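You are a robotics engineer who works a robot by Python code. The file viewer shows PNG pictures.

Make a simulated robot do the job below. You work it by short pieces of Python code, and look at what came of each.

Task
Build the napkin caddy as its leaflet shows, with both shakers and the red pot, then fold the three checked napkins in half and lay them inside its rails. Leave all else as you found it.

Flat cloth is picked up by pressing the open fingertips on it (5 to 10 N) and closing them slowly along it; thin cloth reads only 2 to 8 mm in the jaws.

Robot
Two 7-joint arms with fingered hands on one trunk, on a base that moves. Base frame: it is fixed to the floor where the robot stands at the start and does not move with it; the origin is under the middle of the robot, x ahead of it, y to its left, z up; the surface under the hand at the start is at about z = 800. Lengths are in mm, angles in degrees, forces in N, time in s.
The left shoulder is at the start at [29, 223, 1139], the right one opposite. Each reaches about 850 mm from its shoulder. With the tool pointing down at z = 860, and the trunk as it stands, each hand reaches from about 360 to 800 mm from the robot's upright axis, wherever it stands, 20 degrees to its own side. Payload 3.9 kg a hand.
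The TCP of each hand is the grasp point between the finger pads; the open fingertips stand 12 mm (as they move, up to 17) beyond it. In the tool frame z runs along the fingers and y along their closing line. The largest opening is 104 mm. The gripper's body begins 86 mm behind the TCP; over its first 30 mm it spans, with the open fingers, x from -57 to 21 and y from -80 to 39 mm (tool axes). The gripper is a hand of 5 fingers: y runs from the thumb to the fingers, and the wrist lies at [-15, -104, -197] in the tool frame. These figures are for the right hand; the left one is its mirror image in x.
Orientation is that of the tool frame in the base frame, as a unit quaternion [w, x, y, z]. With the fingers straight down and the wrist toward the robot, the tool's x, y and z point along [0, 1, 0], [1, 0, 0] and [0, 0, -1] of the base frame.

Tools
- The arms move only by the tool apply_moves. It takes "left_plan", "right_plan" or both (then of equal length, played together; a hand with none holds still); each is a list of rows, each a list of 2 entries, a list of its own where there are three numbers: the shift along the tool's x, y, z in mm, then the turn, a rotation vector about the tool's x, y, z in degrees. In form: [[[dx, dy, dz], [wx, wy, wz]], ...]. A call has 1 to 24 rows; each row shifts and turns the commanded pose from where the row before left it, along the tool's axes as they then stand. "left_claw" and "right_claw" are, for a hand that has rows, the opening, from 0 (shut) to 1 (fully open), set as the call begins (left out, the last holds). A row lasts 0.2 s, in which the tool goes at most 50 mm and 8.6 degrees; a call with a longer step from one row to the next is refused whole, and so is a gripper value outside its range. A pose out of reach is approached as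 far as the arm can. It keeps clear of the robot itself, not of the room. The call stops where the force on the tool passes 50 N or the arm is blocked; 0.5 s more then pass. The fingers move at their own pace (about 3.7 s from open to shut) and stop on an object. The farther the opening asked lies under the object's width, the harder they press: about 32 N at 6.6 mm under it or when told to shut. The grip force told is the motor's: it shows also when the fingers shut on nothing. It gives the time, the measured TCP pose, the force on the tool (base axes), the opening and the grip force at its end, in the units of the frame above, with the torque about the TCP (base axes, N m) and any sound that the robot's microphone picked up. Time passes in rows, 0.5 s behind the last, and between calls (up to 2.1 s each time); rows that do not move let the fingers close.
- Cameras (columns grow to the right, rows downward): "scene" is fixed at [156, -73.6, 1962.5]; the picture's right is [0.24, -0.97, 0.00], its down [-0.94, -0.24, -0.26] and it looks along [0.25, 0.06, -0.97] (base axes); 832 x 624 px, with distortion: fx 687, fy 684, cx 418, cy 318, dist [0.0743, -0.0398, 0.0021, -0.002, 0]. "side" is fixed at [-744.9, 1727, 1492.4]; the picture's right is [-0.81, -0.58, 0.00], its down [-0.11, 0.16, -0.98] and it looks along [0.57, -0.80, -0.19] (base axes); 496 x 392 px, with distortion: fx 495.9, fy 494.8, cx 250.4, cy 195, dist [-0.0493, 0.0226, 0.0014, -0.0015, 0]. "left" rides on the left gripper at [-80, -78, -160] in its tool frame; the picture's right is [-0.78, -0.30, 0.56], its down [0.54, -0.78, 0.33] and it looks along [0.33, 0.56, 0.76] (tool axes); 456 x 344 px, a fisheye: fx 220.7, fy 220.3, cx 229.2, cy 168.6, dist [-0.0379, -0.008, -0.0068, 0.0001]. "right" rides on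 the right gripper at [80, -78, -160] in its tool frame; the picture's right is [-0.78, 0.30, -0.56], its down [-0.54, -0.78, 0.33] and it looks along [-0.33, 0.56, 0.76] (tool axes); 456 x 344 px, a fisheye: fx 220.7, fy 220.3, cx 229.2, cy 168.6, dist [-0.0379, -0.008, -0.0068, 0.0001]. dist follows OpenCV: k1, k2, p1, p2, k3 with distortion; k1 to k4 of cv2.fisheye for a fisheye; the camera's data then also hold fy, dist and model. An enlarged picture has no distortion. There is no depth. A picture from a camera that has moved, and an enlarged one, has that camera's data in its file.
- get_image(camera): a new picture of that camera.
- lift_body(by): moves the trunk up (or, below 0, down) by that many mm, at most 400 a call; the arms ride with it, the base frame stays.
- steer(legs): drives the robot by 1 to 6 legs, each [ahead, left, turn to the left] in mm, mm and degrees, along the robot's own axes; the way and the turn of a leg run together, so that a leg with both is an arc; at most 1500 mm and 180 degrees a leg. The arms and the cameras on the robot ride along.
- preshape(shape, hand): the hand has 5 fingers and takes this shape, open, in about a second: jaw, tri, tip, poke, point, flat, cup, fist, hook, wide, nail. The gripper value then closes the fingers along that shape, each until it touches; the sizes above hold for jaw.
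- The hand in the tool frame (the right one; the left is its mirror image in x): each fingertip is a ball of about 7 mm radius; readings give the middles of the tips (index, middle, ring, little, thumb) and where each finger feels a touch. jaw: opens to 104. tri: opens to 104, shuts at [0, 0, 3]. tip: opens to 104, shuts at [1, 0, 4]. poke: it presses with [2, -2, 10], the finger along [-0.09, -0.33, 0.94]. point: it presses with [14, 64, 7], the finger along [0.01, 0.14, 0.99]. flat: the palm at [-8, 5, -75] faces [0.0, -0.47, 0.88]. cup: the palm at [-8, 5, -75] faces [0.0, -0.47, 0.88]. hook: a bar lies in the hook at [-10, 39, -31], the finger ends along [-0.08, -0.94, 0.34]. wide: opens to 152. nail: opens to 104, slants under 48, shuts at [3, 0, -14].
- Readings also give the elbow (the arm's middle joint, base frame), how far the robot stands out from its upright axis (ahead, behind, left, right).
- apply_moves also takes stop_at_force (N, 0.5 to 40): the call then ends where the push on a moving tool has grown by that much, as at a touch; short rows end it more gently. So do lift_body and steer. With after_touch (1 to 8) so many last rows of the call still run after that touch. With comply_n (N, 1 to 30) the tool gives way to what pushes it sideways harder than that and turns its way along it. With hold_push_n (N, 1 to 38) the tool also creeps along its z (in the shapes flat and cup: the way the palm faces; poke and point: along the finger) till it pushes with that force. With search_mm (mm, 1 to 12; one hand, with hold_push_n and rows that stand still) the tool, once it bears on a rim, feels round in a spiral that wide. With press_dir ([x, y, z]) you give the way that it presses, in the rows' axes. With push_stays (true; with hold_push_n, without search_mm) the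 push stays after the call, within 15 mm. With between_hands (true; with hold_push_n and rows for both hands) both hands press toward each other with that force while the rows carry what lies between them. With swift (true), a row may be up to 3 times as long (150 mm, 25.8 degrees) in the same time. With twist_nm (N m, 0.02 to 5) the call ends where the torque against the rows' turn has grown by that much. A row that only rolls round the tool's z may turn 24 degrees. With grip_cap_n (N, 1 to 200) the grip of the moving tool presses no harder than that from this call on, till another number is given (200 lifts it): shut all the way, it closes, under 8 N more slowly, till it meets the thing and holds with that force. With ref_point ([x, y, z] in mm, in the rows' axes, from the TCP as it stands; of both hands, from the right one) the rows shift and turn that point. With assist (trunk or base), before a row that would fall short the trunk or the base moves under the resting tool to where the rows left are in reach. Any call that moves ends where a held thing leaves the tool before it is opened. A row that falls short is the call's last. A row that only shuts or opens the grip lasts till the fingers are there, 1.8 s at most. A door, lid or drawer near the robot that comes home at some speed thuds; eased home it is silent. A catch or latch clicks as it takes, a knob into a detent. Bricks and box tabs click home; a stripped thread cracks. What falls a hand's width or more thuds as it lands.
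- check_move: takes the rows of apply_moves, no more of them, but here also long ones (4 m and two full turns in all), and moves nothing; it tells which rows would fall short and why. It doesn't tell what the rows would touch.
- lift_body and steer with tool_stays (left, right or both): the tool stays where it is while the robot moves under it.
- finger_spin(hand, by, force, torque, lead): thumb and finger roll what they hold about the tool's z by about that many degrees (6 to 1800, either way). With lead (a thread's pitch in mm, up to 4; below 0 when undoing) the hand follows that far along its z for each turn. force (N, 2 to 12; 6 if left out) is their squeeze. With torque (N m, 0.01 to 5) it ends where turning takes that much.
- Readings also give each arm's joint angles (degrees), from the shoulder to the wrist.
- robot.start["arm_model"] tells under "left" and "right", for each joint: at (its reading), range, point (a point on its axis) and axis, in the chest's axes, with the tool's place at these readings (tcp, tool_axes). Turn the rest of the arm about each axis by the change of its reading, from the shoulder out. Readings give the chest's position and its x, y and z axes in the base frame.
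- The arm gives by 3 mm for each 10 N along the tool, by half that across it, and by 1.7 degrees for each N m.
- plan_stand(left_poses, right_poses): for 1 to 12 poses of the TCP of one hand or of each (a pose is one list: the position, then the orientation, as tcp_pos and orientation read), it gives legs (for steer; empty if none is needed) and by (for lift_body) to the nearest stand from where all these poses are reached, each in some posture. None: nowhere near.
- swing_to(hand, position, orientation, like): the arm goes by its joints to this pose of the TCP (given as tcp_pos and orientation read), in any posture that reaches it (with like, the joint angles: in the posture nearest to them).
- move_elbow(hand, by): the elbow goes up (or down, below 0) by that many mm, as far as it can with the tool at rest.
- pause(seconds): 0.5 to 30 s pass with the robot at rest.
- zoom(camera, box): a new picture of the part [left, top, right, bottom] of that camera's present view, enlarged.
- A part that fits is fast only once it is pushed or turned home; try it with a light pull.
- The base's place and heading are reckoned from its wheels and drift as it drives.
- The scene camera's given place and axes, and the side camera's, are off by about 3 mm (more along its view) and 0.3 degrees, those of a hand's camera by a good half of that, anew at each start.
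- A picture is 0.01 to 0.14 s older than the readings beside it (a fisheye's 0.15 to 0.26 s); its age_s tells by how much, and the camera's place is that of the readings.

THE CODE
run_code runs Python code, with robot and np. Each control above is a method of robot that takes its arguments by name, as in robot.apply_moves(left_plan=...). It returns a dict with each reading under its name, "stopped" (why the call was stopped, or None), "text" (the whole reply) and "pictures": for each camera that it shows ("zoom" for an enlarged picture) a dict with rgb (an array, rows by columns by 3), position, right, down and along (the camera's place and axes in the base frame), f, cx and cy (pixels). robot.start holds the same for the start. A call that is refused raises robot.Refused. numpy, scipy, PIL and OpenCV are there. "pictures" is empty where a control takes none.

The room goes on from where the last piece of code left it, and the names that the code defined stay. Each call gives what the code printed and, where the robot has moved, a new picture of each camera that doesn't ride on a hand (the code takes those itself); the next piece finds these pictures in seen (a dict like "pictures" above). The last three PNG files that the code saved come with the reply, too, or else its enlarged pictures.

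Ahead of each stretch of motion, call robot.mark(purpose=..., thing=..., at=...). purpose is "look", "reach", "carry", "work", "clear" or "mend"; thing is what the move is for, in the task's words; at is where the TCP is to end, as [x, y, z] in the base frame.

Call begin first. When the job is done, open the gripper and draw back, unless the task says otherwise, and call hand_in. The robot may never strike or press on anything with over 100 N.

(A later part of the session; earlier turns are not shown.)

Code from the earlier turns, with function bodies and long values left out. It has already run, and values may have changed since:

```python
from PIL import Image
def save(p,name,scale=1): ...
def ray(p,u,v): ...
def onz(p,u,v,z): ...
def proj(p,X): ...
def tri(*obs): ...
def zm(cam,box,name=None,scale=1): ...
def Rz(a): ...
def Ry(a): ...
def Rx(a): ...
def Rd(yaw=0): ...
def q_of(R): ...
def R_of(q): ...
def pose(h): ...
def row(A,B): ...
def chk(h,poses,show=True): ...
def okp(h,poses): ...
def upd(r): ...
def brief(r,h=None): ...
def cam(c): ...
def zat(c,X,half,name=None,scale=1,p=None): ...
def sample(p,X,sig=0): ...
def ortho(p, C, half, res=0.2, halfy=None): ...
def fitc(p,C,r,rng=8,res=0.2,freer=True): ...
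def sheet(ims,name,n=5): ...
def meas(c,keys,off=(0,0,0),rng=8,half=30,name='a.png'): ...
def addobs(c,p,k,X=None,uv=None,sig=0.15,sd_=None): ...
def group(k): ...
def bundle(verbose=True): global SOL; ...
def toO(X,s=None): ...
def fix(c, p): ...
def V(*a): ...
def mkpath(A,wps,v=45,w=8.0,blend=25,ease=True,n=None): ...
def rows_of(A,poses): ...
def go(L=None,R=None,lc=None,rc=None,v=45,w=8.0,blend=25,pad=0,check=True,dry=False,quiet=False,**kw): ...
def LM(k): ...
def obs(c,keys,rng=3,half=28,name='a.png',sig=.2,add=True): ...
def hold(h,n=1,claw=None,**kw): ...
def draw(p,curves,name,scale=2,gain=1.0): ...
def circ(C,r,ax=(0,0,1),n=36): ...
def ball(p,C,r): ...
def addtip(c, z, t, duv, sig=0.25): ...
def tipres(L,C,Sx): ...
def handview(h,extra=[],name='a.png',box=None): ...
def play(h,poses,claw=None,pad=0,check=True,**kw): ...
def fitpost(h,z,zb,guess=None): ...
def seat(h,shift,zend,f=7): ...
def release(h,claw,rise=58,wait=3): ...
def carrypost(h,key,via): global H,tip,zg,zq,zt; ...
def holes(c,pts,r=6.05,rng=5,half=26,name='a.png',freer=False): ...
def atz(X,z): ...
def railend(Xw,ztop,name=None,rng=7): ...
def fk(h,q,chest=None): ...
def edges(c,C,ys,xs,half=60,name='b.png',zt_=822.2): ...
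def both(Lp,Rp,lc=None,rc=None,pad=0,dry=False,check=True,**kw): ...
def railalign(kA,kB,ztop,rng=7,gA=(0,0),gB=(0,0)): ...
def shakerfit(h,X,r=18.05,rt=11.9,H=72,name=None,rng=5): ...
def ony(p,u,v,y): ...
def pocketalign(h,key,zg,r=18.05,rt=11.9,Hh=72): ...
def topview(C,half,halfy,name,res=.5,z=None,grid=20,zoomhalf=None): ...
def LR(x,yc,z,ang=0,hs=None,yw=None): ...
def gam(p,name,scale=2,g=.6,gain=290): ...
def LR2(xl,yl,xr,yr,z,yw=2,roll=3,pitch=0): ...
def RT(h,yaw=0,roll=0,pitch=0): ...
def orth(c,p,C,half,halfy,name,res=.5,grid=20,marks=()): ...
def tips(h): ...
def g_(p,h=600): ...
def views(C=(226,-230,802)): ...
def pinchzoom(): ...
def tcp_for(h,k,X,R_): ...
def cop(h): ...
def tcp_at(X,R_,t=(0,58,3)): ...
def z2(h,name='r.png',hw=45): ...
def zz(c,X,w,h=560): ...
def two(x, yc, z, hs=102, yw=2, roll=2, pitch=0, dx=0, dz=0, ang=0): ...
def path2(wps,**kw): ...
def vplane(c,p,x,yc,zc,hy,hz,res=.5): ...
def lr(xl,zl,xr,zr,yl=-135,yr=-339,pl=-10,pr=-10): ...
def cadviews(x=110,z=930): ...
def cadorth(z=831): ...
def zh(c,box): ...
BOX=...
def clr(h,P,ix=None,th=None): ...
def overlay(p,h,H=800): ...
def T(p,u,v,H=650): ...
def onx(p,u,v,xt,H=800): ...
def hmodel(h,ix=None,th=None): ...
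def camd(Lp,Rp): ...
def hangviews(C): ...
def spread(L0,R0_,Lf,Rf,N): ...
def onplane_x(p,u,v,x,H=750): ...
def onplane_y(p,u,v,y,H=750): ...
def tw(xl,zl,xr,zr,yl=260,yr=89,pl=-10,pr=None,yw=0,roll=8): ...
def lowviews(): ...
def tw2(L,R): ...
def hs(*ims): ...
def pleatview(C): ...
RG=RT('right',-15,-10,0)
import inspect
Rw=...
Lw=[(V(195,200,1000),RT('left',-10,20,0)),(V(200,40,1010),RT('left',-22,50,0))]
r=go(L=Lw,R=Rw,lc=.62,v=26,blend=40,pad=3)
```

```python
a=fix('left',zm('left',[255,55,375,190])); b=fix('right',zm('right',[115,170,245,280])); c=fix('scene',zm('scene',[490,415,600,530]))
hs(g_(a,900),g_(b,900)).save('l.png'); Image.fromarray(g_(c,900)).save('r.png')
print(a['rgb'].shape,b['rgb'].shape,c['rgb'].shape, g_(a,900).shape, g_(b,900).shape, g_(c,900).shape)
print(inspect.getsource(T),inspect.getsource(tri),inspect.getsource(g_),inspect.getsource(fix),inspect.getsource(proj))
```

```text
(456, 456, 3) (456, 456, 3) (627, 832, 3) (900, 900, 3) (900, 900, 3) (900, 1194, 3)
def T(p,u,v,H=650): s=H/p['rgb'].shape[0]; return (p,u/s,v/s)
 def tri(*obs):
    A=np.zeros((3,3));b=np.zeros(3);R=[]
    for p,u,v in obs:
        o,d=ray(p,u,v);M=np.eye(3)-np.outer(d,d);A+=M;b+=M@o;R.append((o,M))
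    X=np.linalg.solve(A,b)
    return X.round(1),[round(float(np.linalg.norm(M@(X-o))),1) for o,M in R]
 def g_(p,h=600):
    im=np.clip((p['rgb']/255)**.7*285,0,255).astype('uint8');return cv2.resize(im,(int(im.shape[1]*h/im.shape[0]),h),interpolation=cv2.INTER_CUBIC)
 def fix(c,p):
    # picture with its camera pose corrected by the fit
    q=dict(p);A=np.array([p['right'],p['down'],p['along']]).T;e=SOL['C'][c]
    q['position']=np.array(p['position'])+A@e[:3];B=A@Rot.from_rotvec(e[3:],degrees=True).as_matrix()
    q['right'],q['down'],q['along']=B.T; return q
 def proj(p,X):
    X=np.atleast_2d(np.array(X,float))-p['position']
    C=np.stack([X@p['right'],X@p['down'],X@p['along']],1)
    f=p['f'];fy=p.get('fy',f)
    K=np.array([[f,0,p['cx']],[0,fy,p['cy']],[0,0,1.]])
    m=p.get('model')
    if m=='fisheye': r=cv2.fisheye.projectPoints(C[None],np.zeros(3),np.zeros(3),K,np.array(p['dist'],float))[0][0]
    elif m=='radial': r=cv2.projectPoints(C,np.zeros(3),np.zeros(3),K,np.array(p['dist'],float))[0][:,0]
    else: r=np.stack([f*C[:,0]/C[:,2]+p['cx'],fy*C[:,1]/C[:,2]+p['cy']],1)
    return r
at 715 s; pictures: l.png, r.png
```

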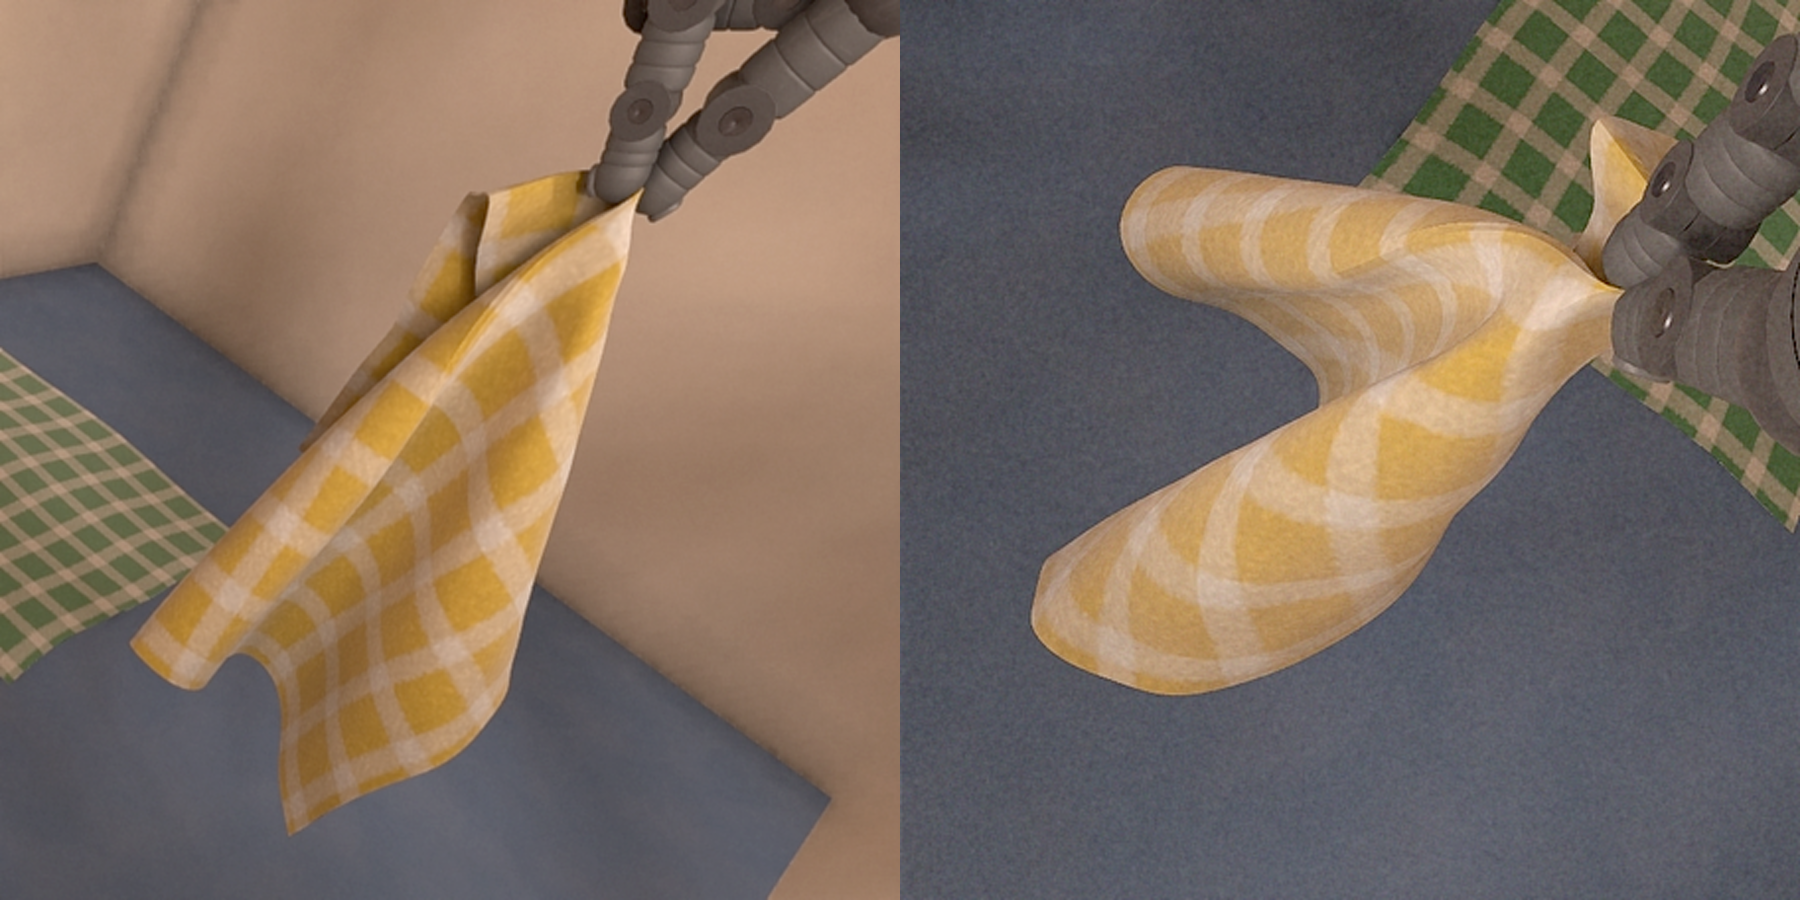

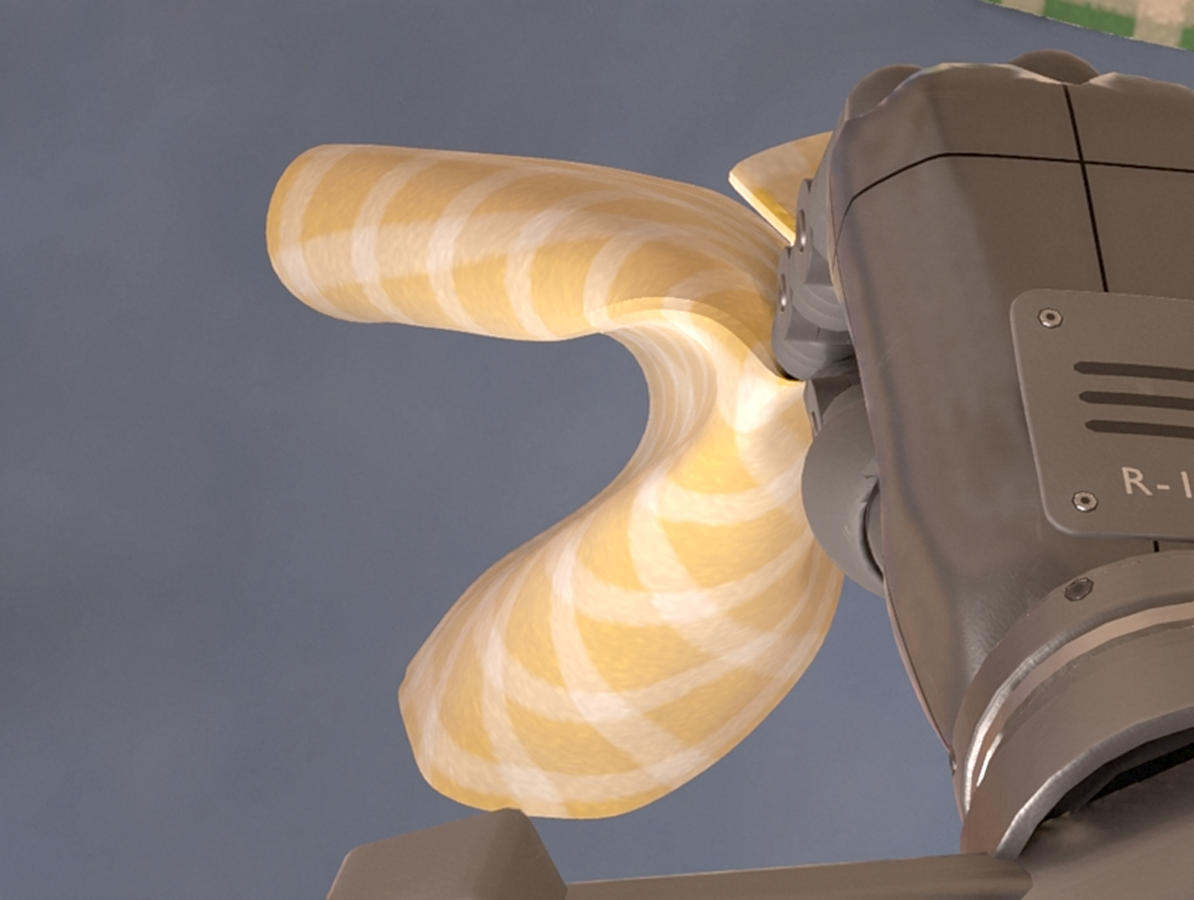

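```python
Lp=[(190,668),(232,595),(283,523),(343,455)]
Sp=[(290,262),(367,257),(442,245),(520,232)]
Rp=[(235,250),(292,245),(358,240),(422,232)]
for l,s,r_ in zip(Lp,Sp,Rp):
    print(tri(T(a,*l,900),T(c,*s,900)),tri(T(a,*l,900),T(b,*r_,900)))
print('corner',tri(T(a,290,833,900),T(c,398,690,900)),tri(T(a,290,833,900),T(b,145,560,900)))
print(a['position'],b['position'])
a2=fix('left',zm('left',[262,118,322,178]))
Image.fromarray(g_(a2,1000)).save('l.png')
```

```text
(array([ 262.1, -183.8,  926.3]), [2.5, 2.5]) (array([ 258.8, -187.6,  923.3]), [1.9, 1.9])
(array([ 265.2, -193.8,  955.6]), [0.7, 0.7]) (array([ 261.6, -196.4,  953.2]), [3.8, 3.8])
(array([ 267.1, -203. ,  984.5]), [1.0, 1.0]) (array([ 263. , -205.7,  982.2]), [4.0, 4.0])
(array([ 267.6, -212.8, 1011.2]), [2.9, 2.9]) (array([ 262. , -213.1, 1010.5]), [2.8, 2.8])
corner (array([ 196.4, -227.9,  863.3]), [1.3, 1.3]) (array([ 195.2, -227.1,  863.9]), [2.4, 2.4])
[ 153.34  137.86 1174.96] [ 159.23 -183.29 1271.58]
at 715 s; pictures: l.png
```

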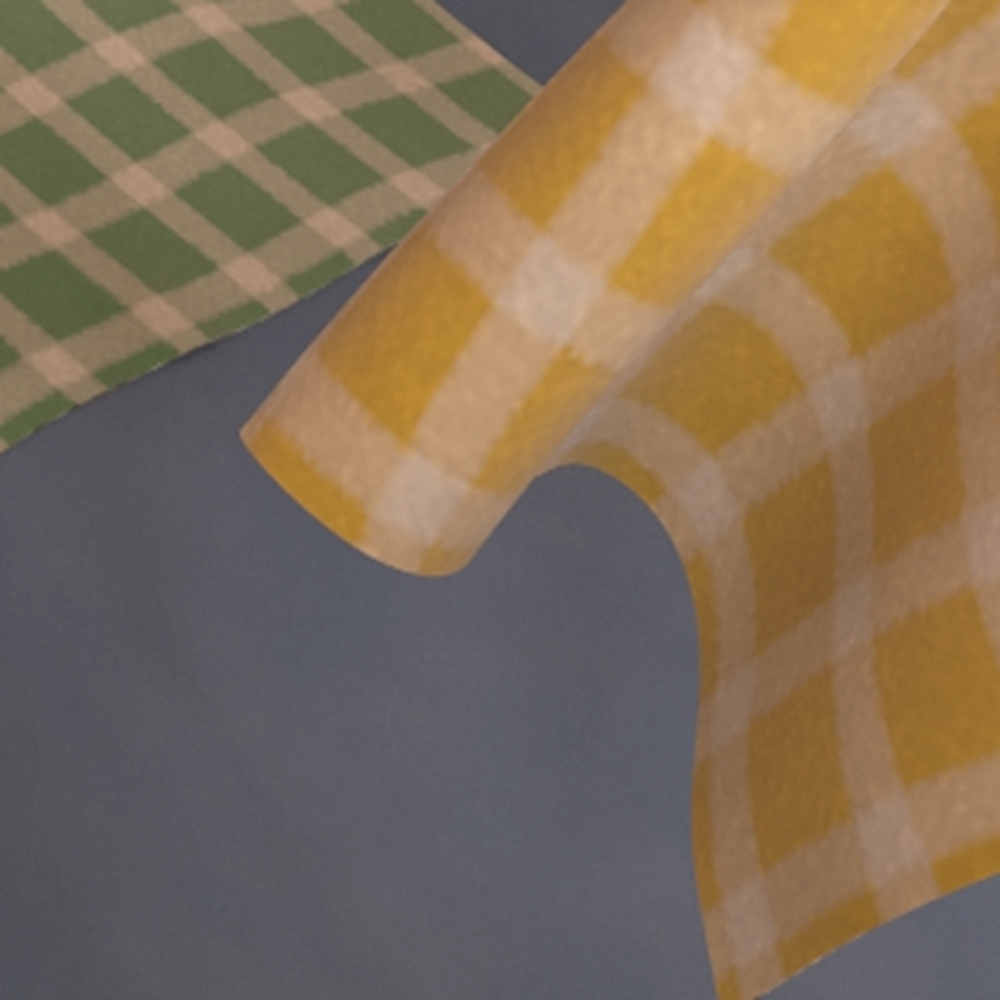

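```python
for uv,z in [((330,145),918),((290,165),920),((268,210),921),((272,260),920),((300,300),918),((350,320),915),((610,335),902),((640,370),897),((650,410),893),((635,460),888),((590,505),882),((500,565),873),((400,690),863)]:
    X=onz(*T(c,*uv,900),z); print(uv,np.round(X,1),np.round(proj(a2,X)[0]*1000/456), np.round(proj(b,X)[0]*900/456+[900,0]), round(np.linalg.norm(X-V(249.5,-248,1105.5))))
print(BOX)
print(robot.start['arm_model']['left'])
```

```text
(330, 145) [ 288.9 -186.8  918. ] [243. 402.] [1207.  165.] 201
(290, 165) [ 283.1 -179.9  920. ] [248. 436.] [1175.  162.] 200
(268, 210) [ 273.6 -177.6  921. ] [293. 484.] [1145.  181.] 199
(272, 260) [ 264.7 -180.4  920. ] [353. 528.] [1130.  213.] 198
(300, 300) [ 258.9 -187.4  918. ] [412. 551.] [1135.  247.] 197
(350, 320) [ 257.8 -197.8  915. ] [455. 546.] [1161.  276.] 197
(610, 335) [ 268.6 -248.6  902. ] [565. 442.] [1317.  362.] 204
(640, 370) [ 264.  -256.4  897. ] [602. 470.] [1322.  393.] 209
(650, 410) [ 257.4 -260.5  893. ] [638. 510.] [1315.  421.] 213
(635, 460) [ 247.8 -260.3  888. ] [670. 577.] [1290.  450.] 218
(590, 505) [ 237.7 -254.5  882. ] [680. 664.] [1246.  470.] 224
(500, 565) [ 222.8 -241.2  873. ] [676. 808.] [1168.  491.] 234
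(400, 690) [ 195.2 -228.4  863. ] [ 740. 1021.] [1055.  555.] 249
{'near': ([49, 13, 875], [71, 342, 883]), 'far': ([245, 13, 875], [267, 342, 883]), 'rs': ([49, 13, 883], [267, 36, 891]), 'ls': ([49, 319, 883], [267, 342, 891]), 'p1': ([52, 16, 830], [68, 33, 897]), 'p2': ([248, 16, 830], [264, 33, 897]), 'p3': ([52, 322, 830], [68, 339, 897]), 'p4': ([248, 322, 830], [264, 339, 897]), 'shk': ([60, -45, 830], [255, 0, 890])}
{'at': [104.77, 41.83, -77.78, 126.24, 71.19, -96.67, 81.23], 'range': [[-66.0, 170.0], [-23.0, 147.0], [-147.0, 147.0], [2.0, 144.0], [-164.0, 164.0], [-115.0, 115.0], [-172.0, 172.0]], 'point': [[39.0, 154.4, 0.4], [39.0, 224.0, 0.4], [109.8, 289.5, 19.1], [286.5, 427.9, 70.1], [308.6, 335.1, 95.7], [316.6, 133.3, 134.3], [352.5, 133.2, 92.7]], 'axis': [[-0.0001, -1.0, 0.0008], [-0.2559, 0.0008, 0.9667], [-0.7204, -0.667, -0.1901], [0.3866, -0.1585, -0.9085], [-0.0385, 0.9815, -0.1876], [-0.7476, -0.1529, -0.6463], [-0.654, 0.0006, 0.7565]], 'slides': [False, False, False, False, False, False, False], 'tcp': [434.0, 118.1, -55.5], 'tool_axes': [[0.0, 1.0, -0.0008], [0.9977, 0.0, 0.0671], [0.0671, -0.0008, -0.9977]]}
at 715 s; pictures: none, as the robot has not moved
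```

```python
PR0,RR0=pose('right'); 
hem_rel=V(262.5,-219,909)-PR0
print(hem_rel)
def cand(PR,yawR,rollR,rollL,dy=0):
    d=yawR-10; X=PR+Rz(d)@hem_rel+V(0,-2,14)
    RL=RT('left',11+d+dy,rollL,0)
    PL=X-RL@V(0,0,4)
    return (PL,RL),(PR,RT('right',yawR,rollR,0))
for PR,yr,rr,rl in [(V(215,-90,1210),-15,15,100),(V(215,-90,1210),0,15,100),(V(200,-60,1220),-10,25,105),(V(230,-200,1180),-15,10,100),(V(200,-60,1220),10,25,105)]:
    Lg,Rg=cand(PR,yr,rr,rl)
    t=robot.check_move(left_plan=rows_of(pose('left'),[Lg]),right_plan=rows_of(pose('right'),[Rg]))['text']
    print(PR,yr,rr,rl,np.round(Lg[0]),clr('left',Lg,17,-17),camd(Lg,Rg),t[:300],'\n')
```

```text
[  13.    31.2 -201.2]
[ 215.  -90. 1210.] -15 15 100 [ 241.  -65. 1022.] ([('p2', (np.float64(56.0), 59)), ('rs', (np.float64(60.7), 59)), ('shk', (np.float64(63.9), 59))], 'low', array([950.1, 954. , 962. , 964. ])) 353.0 every row is in reach
left fingertips at the last pose, as now bent (base frame): [[278.0, -78.0, 1023.0], [248.0, -20.0, 1006.0], [247.0, -15.0, 988.0], [247.0, -10.0, 976.0], [202.0, -58.0, 1022.0]]
right fingertips at the last pose, as now bent (base frame): [[221.0, -86.0, 1206.0], [207.0, -112. 

[ 215.  -90. 1210.] 0 15 100 [ 233.  -60. 1022.] ([('p2', (np.float64(53.1), 59)), ('rs', (np.float64(59.1), 59)), ('shk', (np.float64(61.9), 59))], 'low', array([950.1, 954. , 962. , 964. ])) 353.0 every row is in reach
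left fingertips at the last pose, as now bent (base frame): [[273.0, -63.0, 1023.0], [229.0, -14.0, 1006.0], [226.0, -10.0, 988.0], [225.0, -5.0, 976.0], [194.0, -63.0, 1022.0]]
right fingertips at the last pose, as now bent (base frame): [[220.0, -85.0, 1206.0], [213.0, -114.0 

[ 200.  -60. 1220.] -10 25 105 [ 223.  -33. 1032.] ([('p2', (np.float64(56.4), 59)), ('rs', (np.float64(62.4), 59)), ('shk', (np.float64(70.2), 59))], 'low', array([953.4, 958.5, 968.6, 970.1])) 387.0 every row is in reach
left fingertips at the last pose, as now bent (base frame): [[262.0, -43.0, 1033.0], [227.0, 11.0, 1011.0], [224.0, 14.0, 993.0], [224.0, 18.0, 981.0], [184.0, -30.0, 1032.0]]
right fingertips at the last pose, as now bent (base frame): [[205.0, -55.0, 1216.0], [192.0, -92.0, 1 

[ 230. -200. 1180.] -15 10 100 [ 256. -175.  992.] ([('shk', (np.float64(72.7), 59)), ('p2', (np.float64(104.2), 23)), ('rs', (np.float64(105.9), 23))], 'low', array([920.1, 924. , 932. , 934. ])) 343.0 every row is in reach
left fingertips at the last pose, as now bent (base frame): [[293.0, -188.0, 993.0], [264.0, -130.0, 976.0], [262.0, -125.0, 958.0], [262.0, -120.0, 946.0], [217.0, -168.0, 992.0]]
right fingertips at the last pose, as now bent (base frame): [[236.0, -196.0, 1175.0], [223.0, -2 

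[ 200.  -60. 1220.] 10 25 105 [ 212.  -27. 1032.] ([('rs', (np.float64(63.0), 59)), ('p2', (np.float64(63.6), 59)), ('far', (np.float64(74.6), 59))], 'low', array([953.4, 958.5, 968.6, 970.1])) 387.0 every row is in reach
left fingertips at the last pose, as now bent (base frame): [[252.0, -23.0, 1033.0], [200.0, 16.0, 1011.0], [197.0, 18.0, 993.0], [195.0, 21.0, 981.0], [174.0, -37.0, 1032.0]]
right fingertips at the last pose, as now bent (base frame): [[203.0, -53.0, 1216.0], [203.0, -93.0, 1
at 715 s; pictures: scene, side
```

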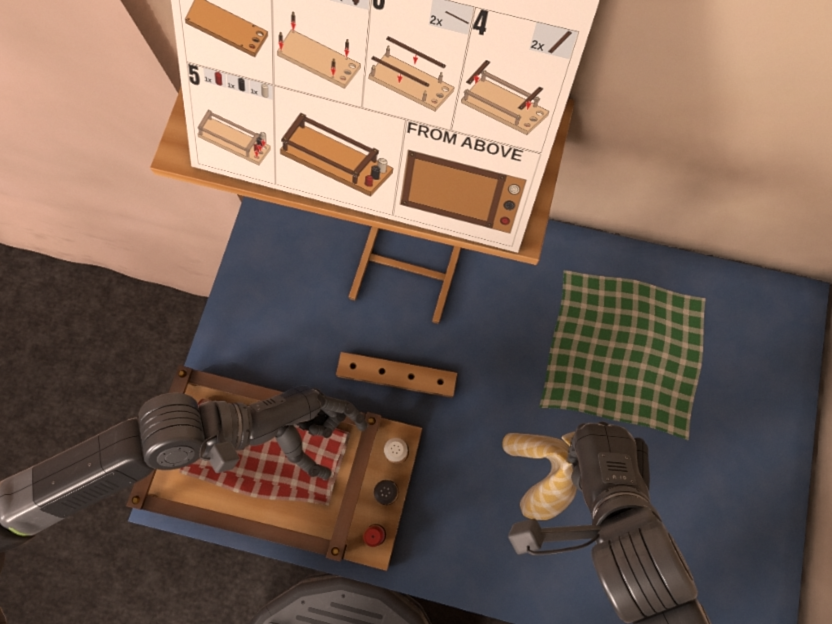

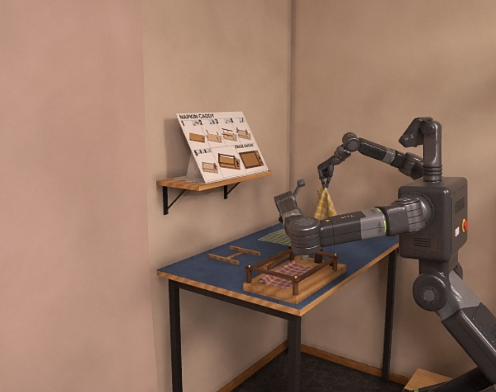

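```python
Lg,Rg=cand(V(215,-90,1235),-5,12,100)
Lpre=(Lg[0]-Lg[1]@V(0,0,62)+V(0,0,-10),Lg[1])
print(np.round(Lg[0]),np.round(Lpre[0]))
for P in mkpath(pose('left'),[Lpre],30,8,25)[::2]: print(np.round(P[0]),clr('left',P)[0][0])
robot.mark(purpose='reach',thing='yellow checked napkin (second end of the fold line)',at=np.round(Lg[0]).tolist())
r=go(L=[Lpre],R=[(V(235,-190,1185),RT('right',3,6,0)),Rg],lc=.22,v=20,w=6,blend=30,pad=5)
```

```text
[ 236.  -61. 1047.] [ 240.   -0. 1026.]
[ 203.   39. 1011.] ('p2', (np.float64(105.1), 0))
[ 215.   27. 1016.] ('p2', (np.float64(96.6), 55))
[ 226.   15. 1020.] ('p2', (np.float64(82.0), 55))
[ 237.    3. 1025.] ('p2', (np.float64(70.1), 57))
left pos [240.6, -0.1, 1025.6] F [-0.1, -0.5, 0.3] T [0.03, 0.03, 0.09] open 23.8 grip 0.1 q [44.5, 32.5, -46.9, 95.7, 126.2, -14.7, 22.4] elbow [-83.0, 387.9, 928.0]
right pos [215.0, -89.5, 1234.3] F [-0.1, 0.3, 0.0] T [0.0, 0.02, -0.02] open 0.0 grip 7.9 q [123.9, 31.1, -78.3, 87.6, 86.1, -91.9, 67.2] elbow [-19.0, -374.0, 1283.0]
t 718.0 stopped None base [-302.7, 1.6, 0.8] chest [-311.1, -1.5, 1137.2]
  > left joints allow a turn about the tool's z of: [110.0, -150.0]
  > right joints allow a turn about the tool's z of: [90.0, -130.0]
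at 718 s; pictures: scene, side
```

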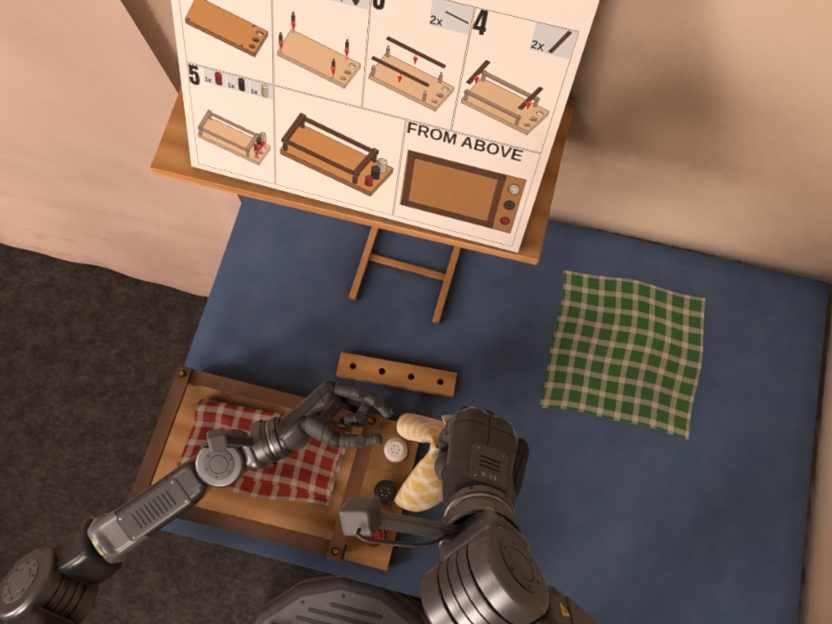

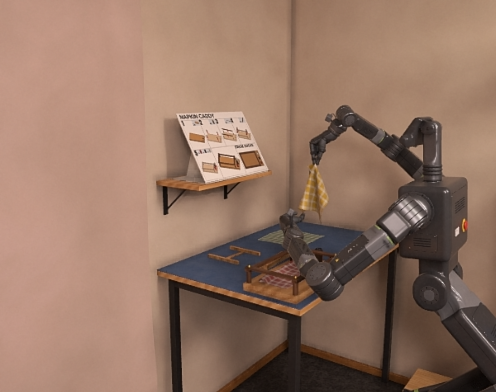

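```python
pl,pr,zs,z3=hangviews(V(225,-60,1090))
print(tips('left'))
```

```text
[array([ 258.27,   -5.26, 1026.23]), array([ 239.4 ,   44.45, 1009.81]), array([ 220.83,   -1.65, 1025.85])]
at 720 s; pictures: l.png, r.png
```

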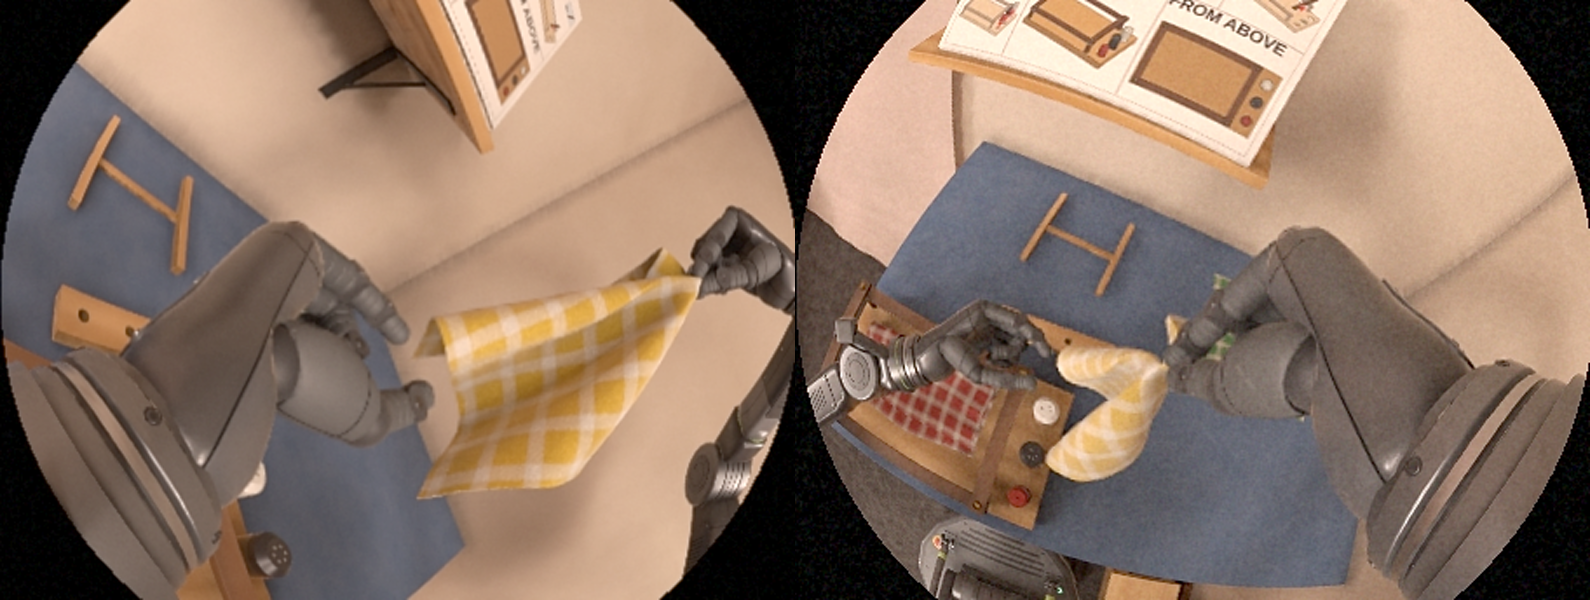

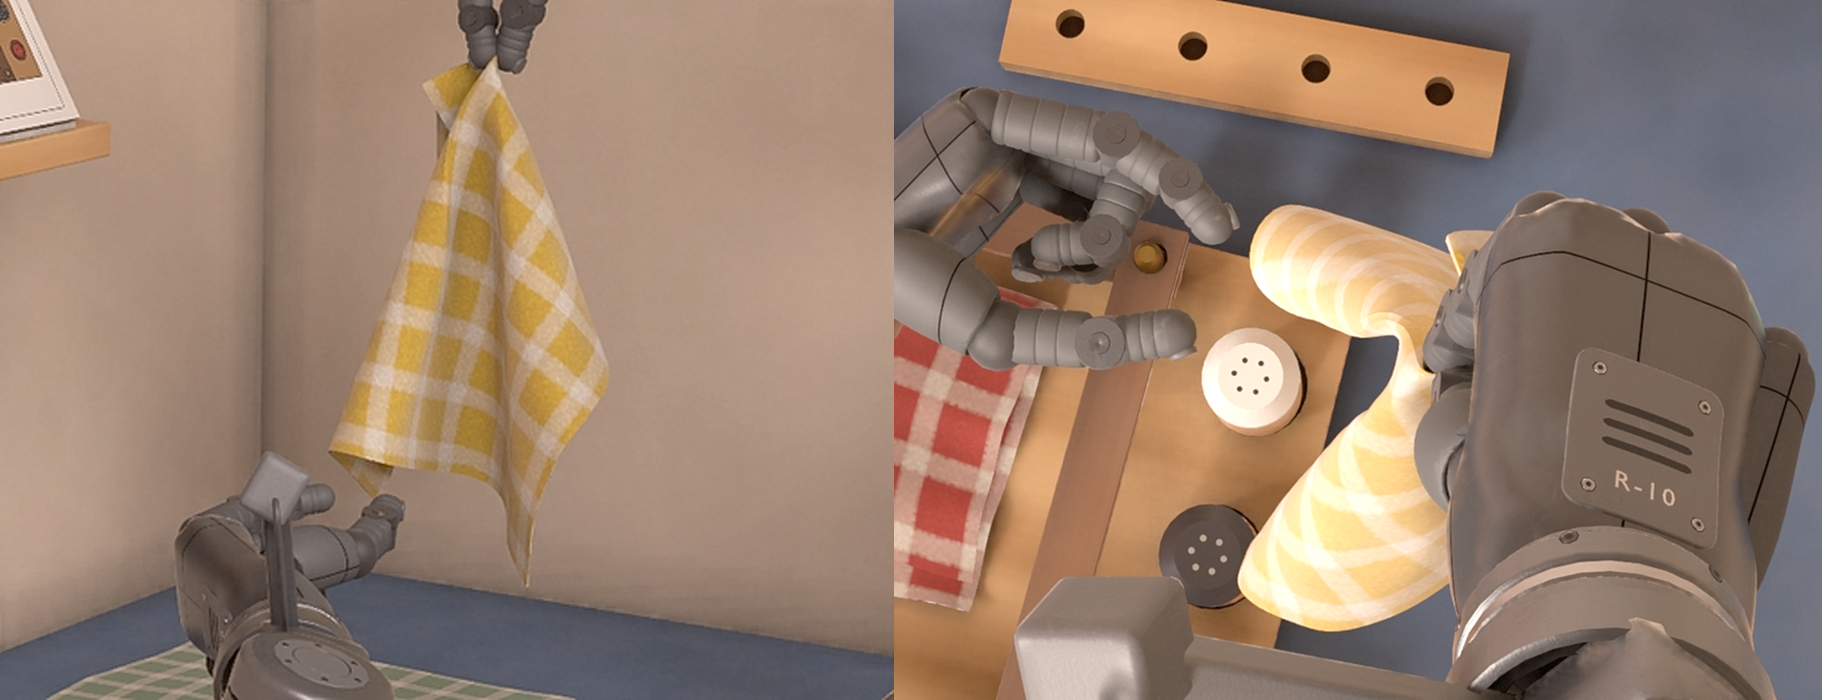

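```python
a=fix('left',zm('left',[215,170,305,260])); s=fix('side',zat('side',V(235,-50,1045),22)); c=fix('scene',zat('scene',V(235,-40,1040),50))
hs(g_(a,850),g_(s,850)).save('l.png'); Image.fromarray(g_(c,850)).save('r.png'); print(g_(a,850).shape)
```

```text
(850, 850, 3)
at 720 s; pictures: l.png, r.png
```

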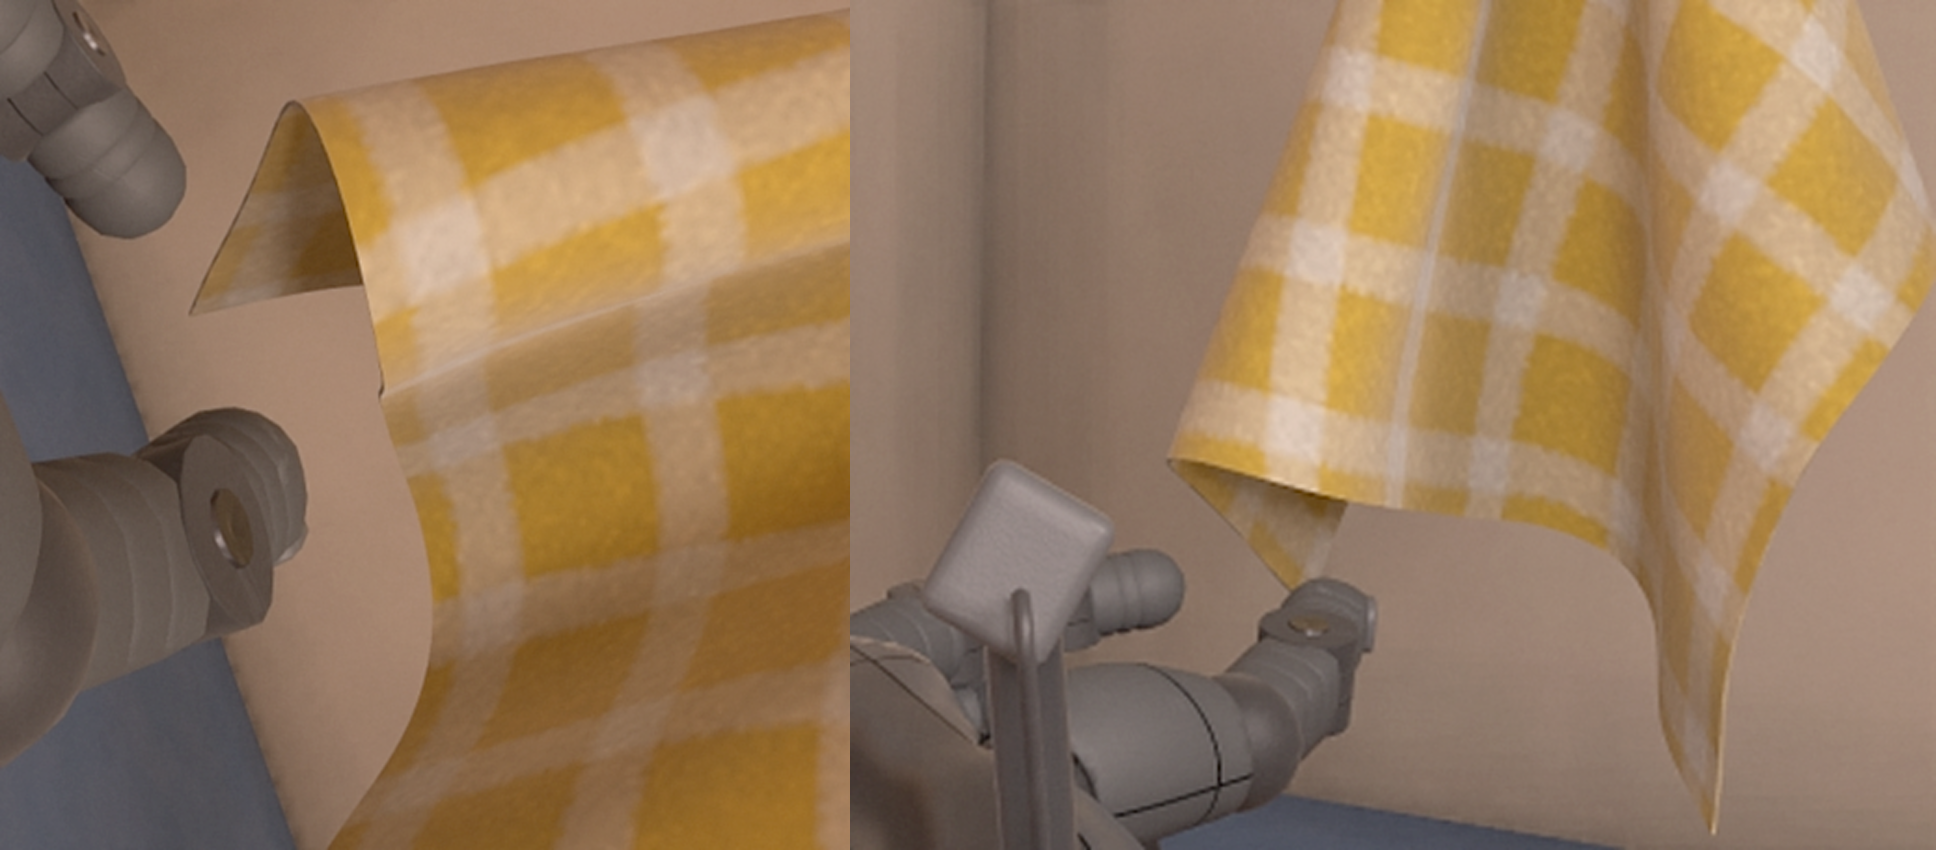

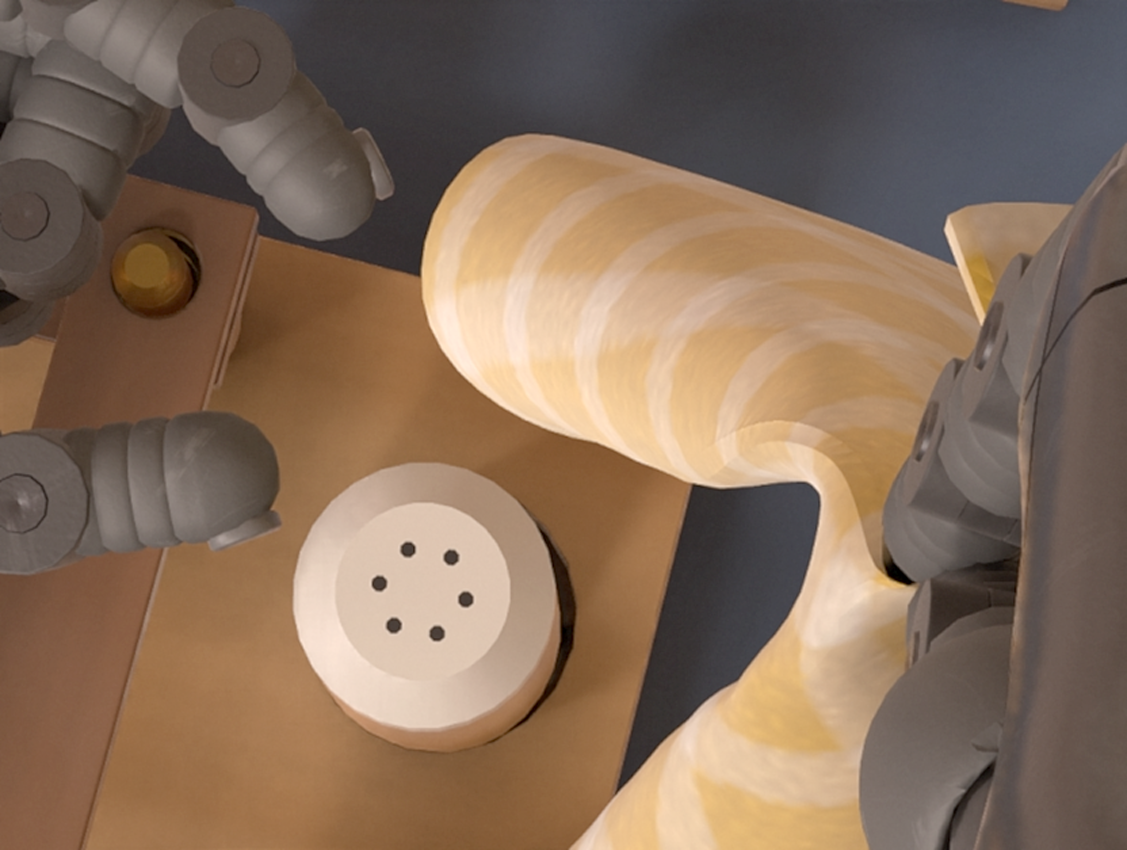

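```python
ti,_,tt=tips('left')
for nm,p,H in(('left',a,850),('side',s,850),('scene',c,850)):
    k=H/p['rgb'].shape[0]; print(nm,np.round(proj(p,[ti,tt])*k))
print('157t1',tri(T(a,440,245,850),T(s,445,425,850)),tri(T(a,440,245,850),T(c,445,305,850)),tri(T(s,445,425,850),T(c,445,305,850)))
print('157t2',tri(T(a,680,145,850),T(s,468,252,850)),tri(T(a,680,145,850),T(c,520,315,850)),tri(T(s,468,252,850),T(c,520,315,850)))
print('127t1',tri(T(a,445,372,850),T(s,550,450,850)))
print('127t2',tri(T(a,672,300,850),T(s,572,275,850)))
print('97t1',tri(T(a,460,440,850),T(s,643,465,850)))
print('97t2',tri(T(a,672,385,850),T(s,668,297,850)))
print('hem127',tri(T(a,382,395,850),T(s,545,507,850)))
print('crest',tri(T(a,292,102,850),T(s,320,462,850)))
for uv in[(520,135),(460,170),(422,260),(440,335),(490,400),(570,437),(690,483),(810,485)]:print(uv,np.round(onz(*T(c,*uv,850),1045),1))
```

```text
left [[121. 178.]
 [226. 490.]]
side [[304. 598.]
 [486. 633.]]
scene [[314. 200.]
 [204. 497.]]
157t1 (array([ 242.2,  -25.4, 1053.8]), [1.0, 1.0]) (array([ 244.7,  -26.1, 1053.1]), [2.7, 2.7]) (array([ 245.4,  -26.2, 1054.5]), [1.9, 1.9])
157t2 (array([ 243.5,  -35. , 1082.5]), [0.9, 0.9]) (array([ 244.2,  -35.6, 1082. ]), [1.2, 1.2]) (array([ 244.9,  -35.5, 1082.9]), [0.3, 0.3])
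127t1 (array([ 235.8,  -50.8, 1045.1]), [1.6, 1.6])
127t2 (array([ 234.2,  -56.6, 1074.4]), [2.6, 2.6])
97t1 (array([ 234.4,  -81. , 1037.9]), [0.8, 0.8])
97t2 (array([ 229.4,  -80.8, 1067.8]), [1.6, 1.6])
hem127 (array([ 235.7,  -48.6, 1036.3]), [0.7, 0.7])
crest (array([ 266.1,  -24.6, 1044.8]), [0.7, 0.7])
(520, 135) [ 269.6  -28.4 1045. ]
(460, 170) [ 263.8  -22.5 1045. ]
(422, 260) [ 252.5  -20.8 1045. ]
(440, 335) [ 244.5  -25.1 1045. ]
(490, 400) [ 238.6  -32.7 1045. ]
(570, 437) [ 236.7  -42.9 1045. ]
(690, 483) [ 235.   -57.8 1045. ]
(810, 485) [ 238.2  -71.5 1045. ]
at 720 s; pictures: none, as the robot has not moved
```

```python
RL=RT('left',4,102,0)
Xp=V(235.5,-60,1047.5); PL=Xp-RL@V(0,0,4)
print(PL)
r=go(L=[(V(237,-28,1019),RT('left',0,101,0)),(PL+V(0,3,-25),RL),(PL,RL)],lc=.14,v=10,blend=8,pad=4)
print(tips('left'))
def hemviews():
    a=fix('left',zm('left',[170,150,300,280])); s=fix('side',zat('side',pose('left')[0]+V(0,0,15),26)); c=fix('scene',zat('scene',pose('left')[0],55))
    hs(g_(a,850),g_(s,850)).save('l.png'); Image.fromarray(g_(c,700)).save('r.png'); return a,s,c
a,s,c=hemviews()
```

```text
[ 235.23  -56.1  1046.67]
left pos [235.4, -56.0, 1046.8] F [0.0, -0.6, 0.5] T [0.05, 0.05, 0.08] open 12.8 grip 0.0 q [58.9, 32.6, -70.3, 102.2, 132.2, 15.0, 24.5] elbow [-40.0, 385.0, 976.0]
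t 722.5 stopped None base [-302.7, 1.6, 0.8] chest [-311.0, -1.7, 1137.2]
  > left joints allow a turn about the tool's z of: [10.0, -180.0]
[array([ 251.12,  -58.36, 1048.99]), array([ 228.58,  -11.51, 1027.6 ]), array([ 219.48,  -60.4 , 1047.58])]
at 723 s; pictures: scene, side, l.png, r.png
```

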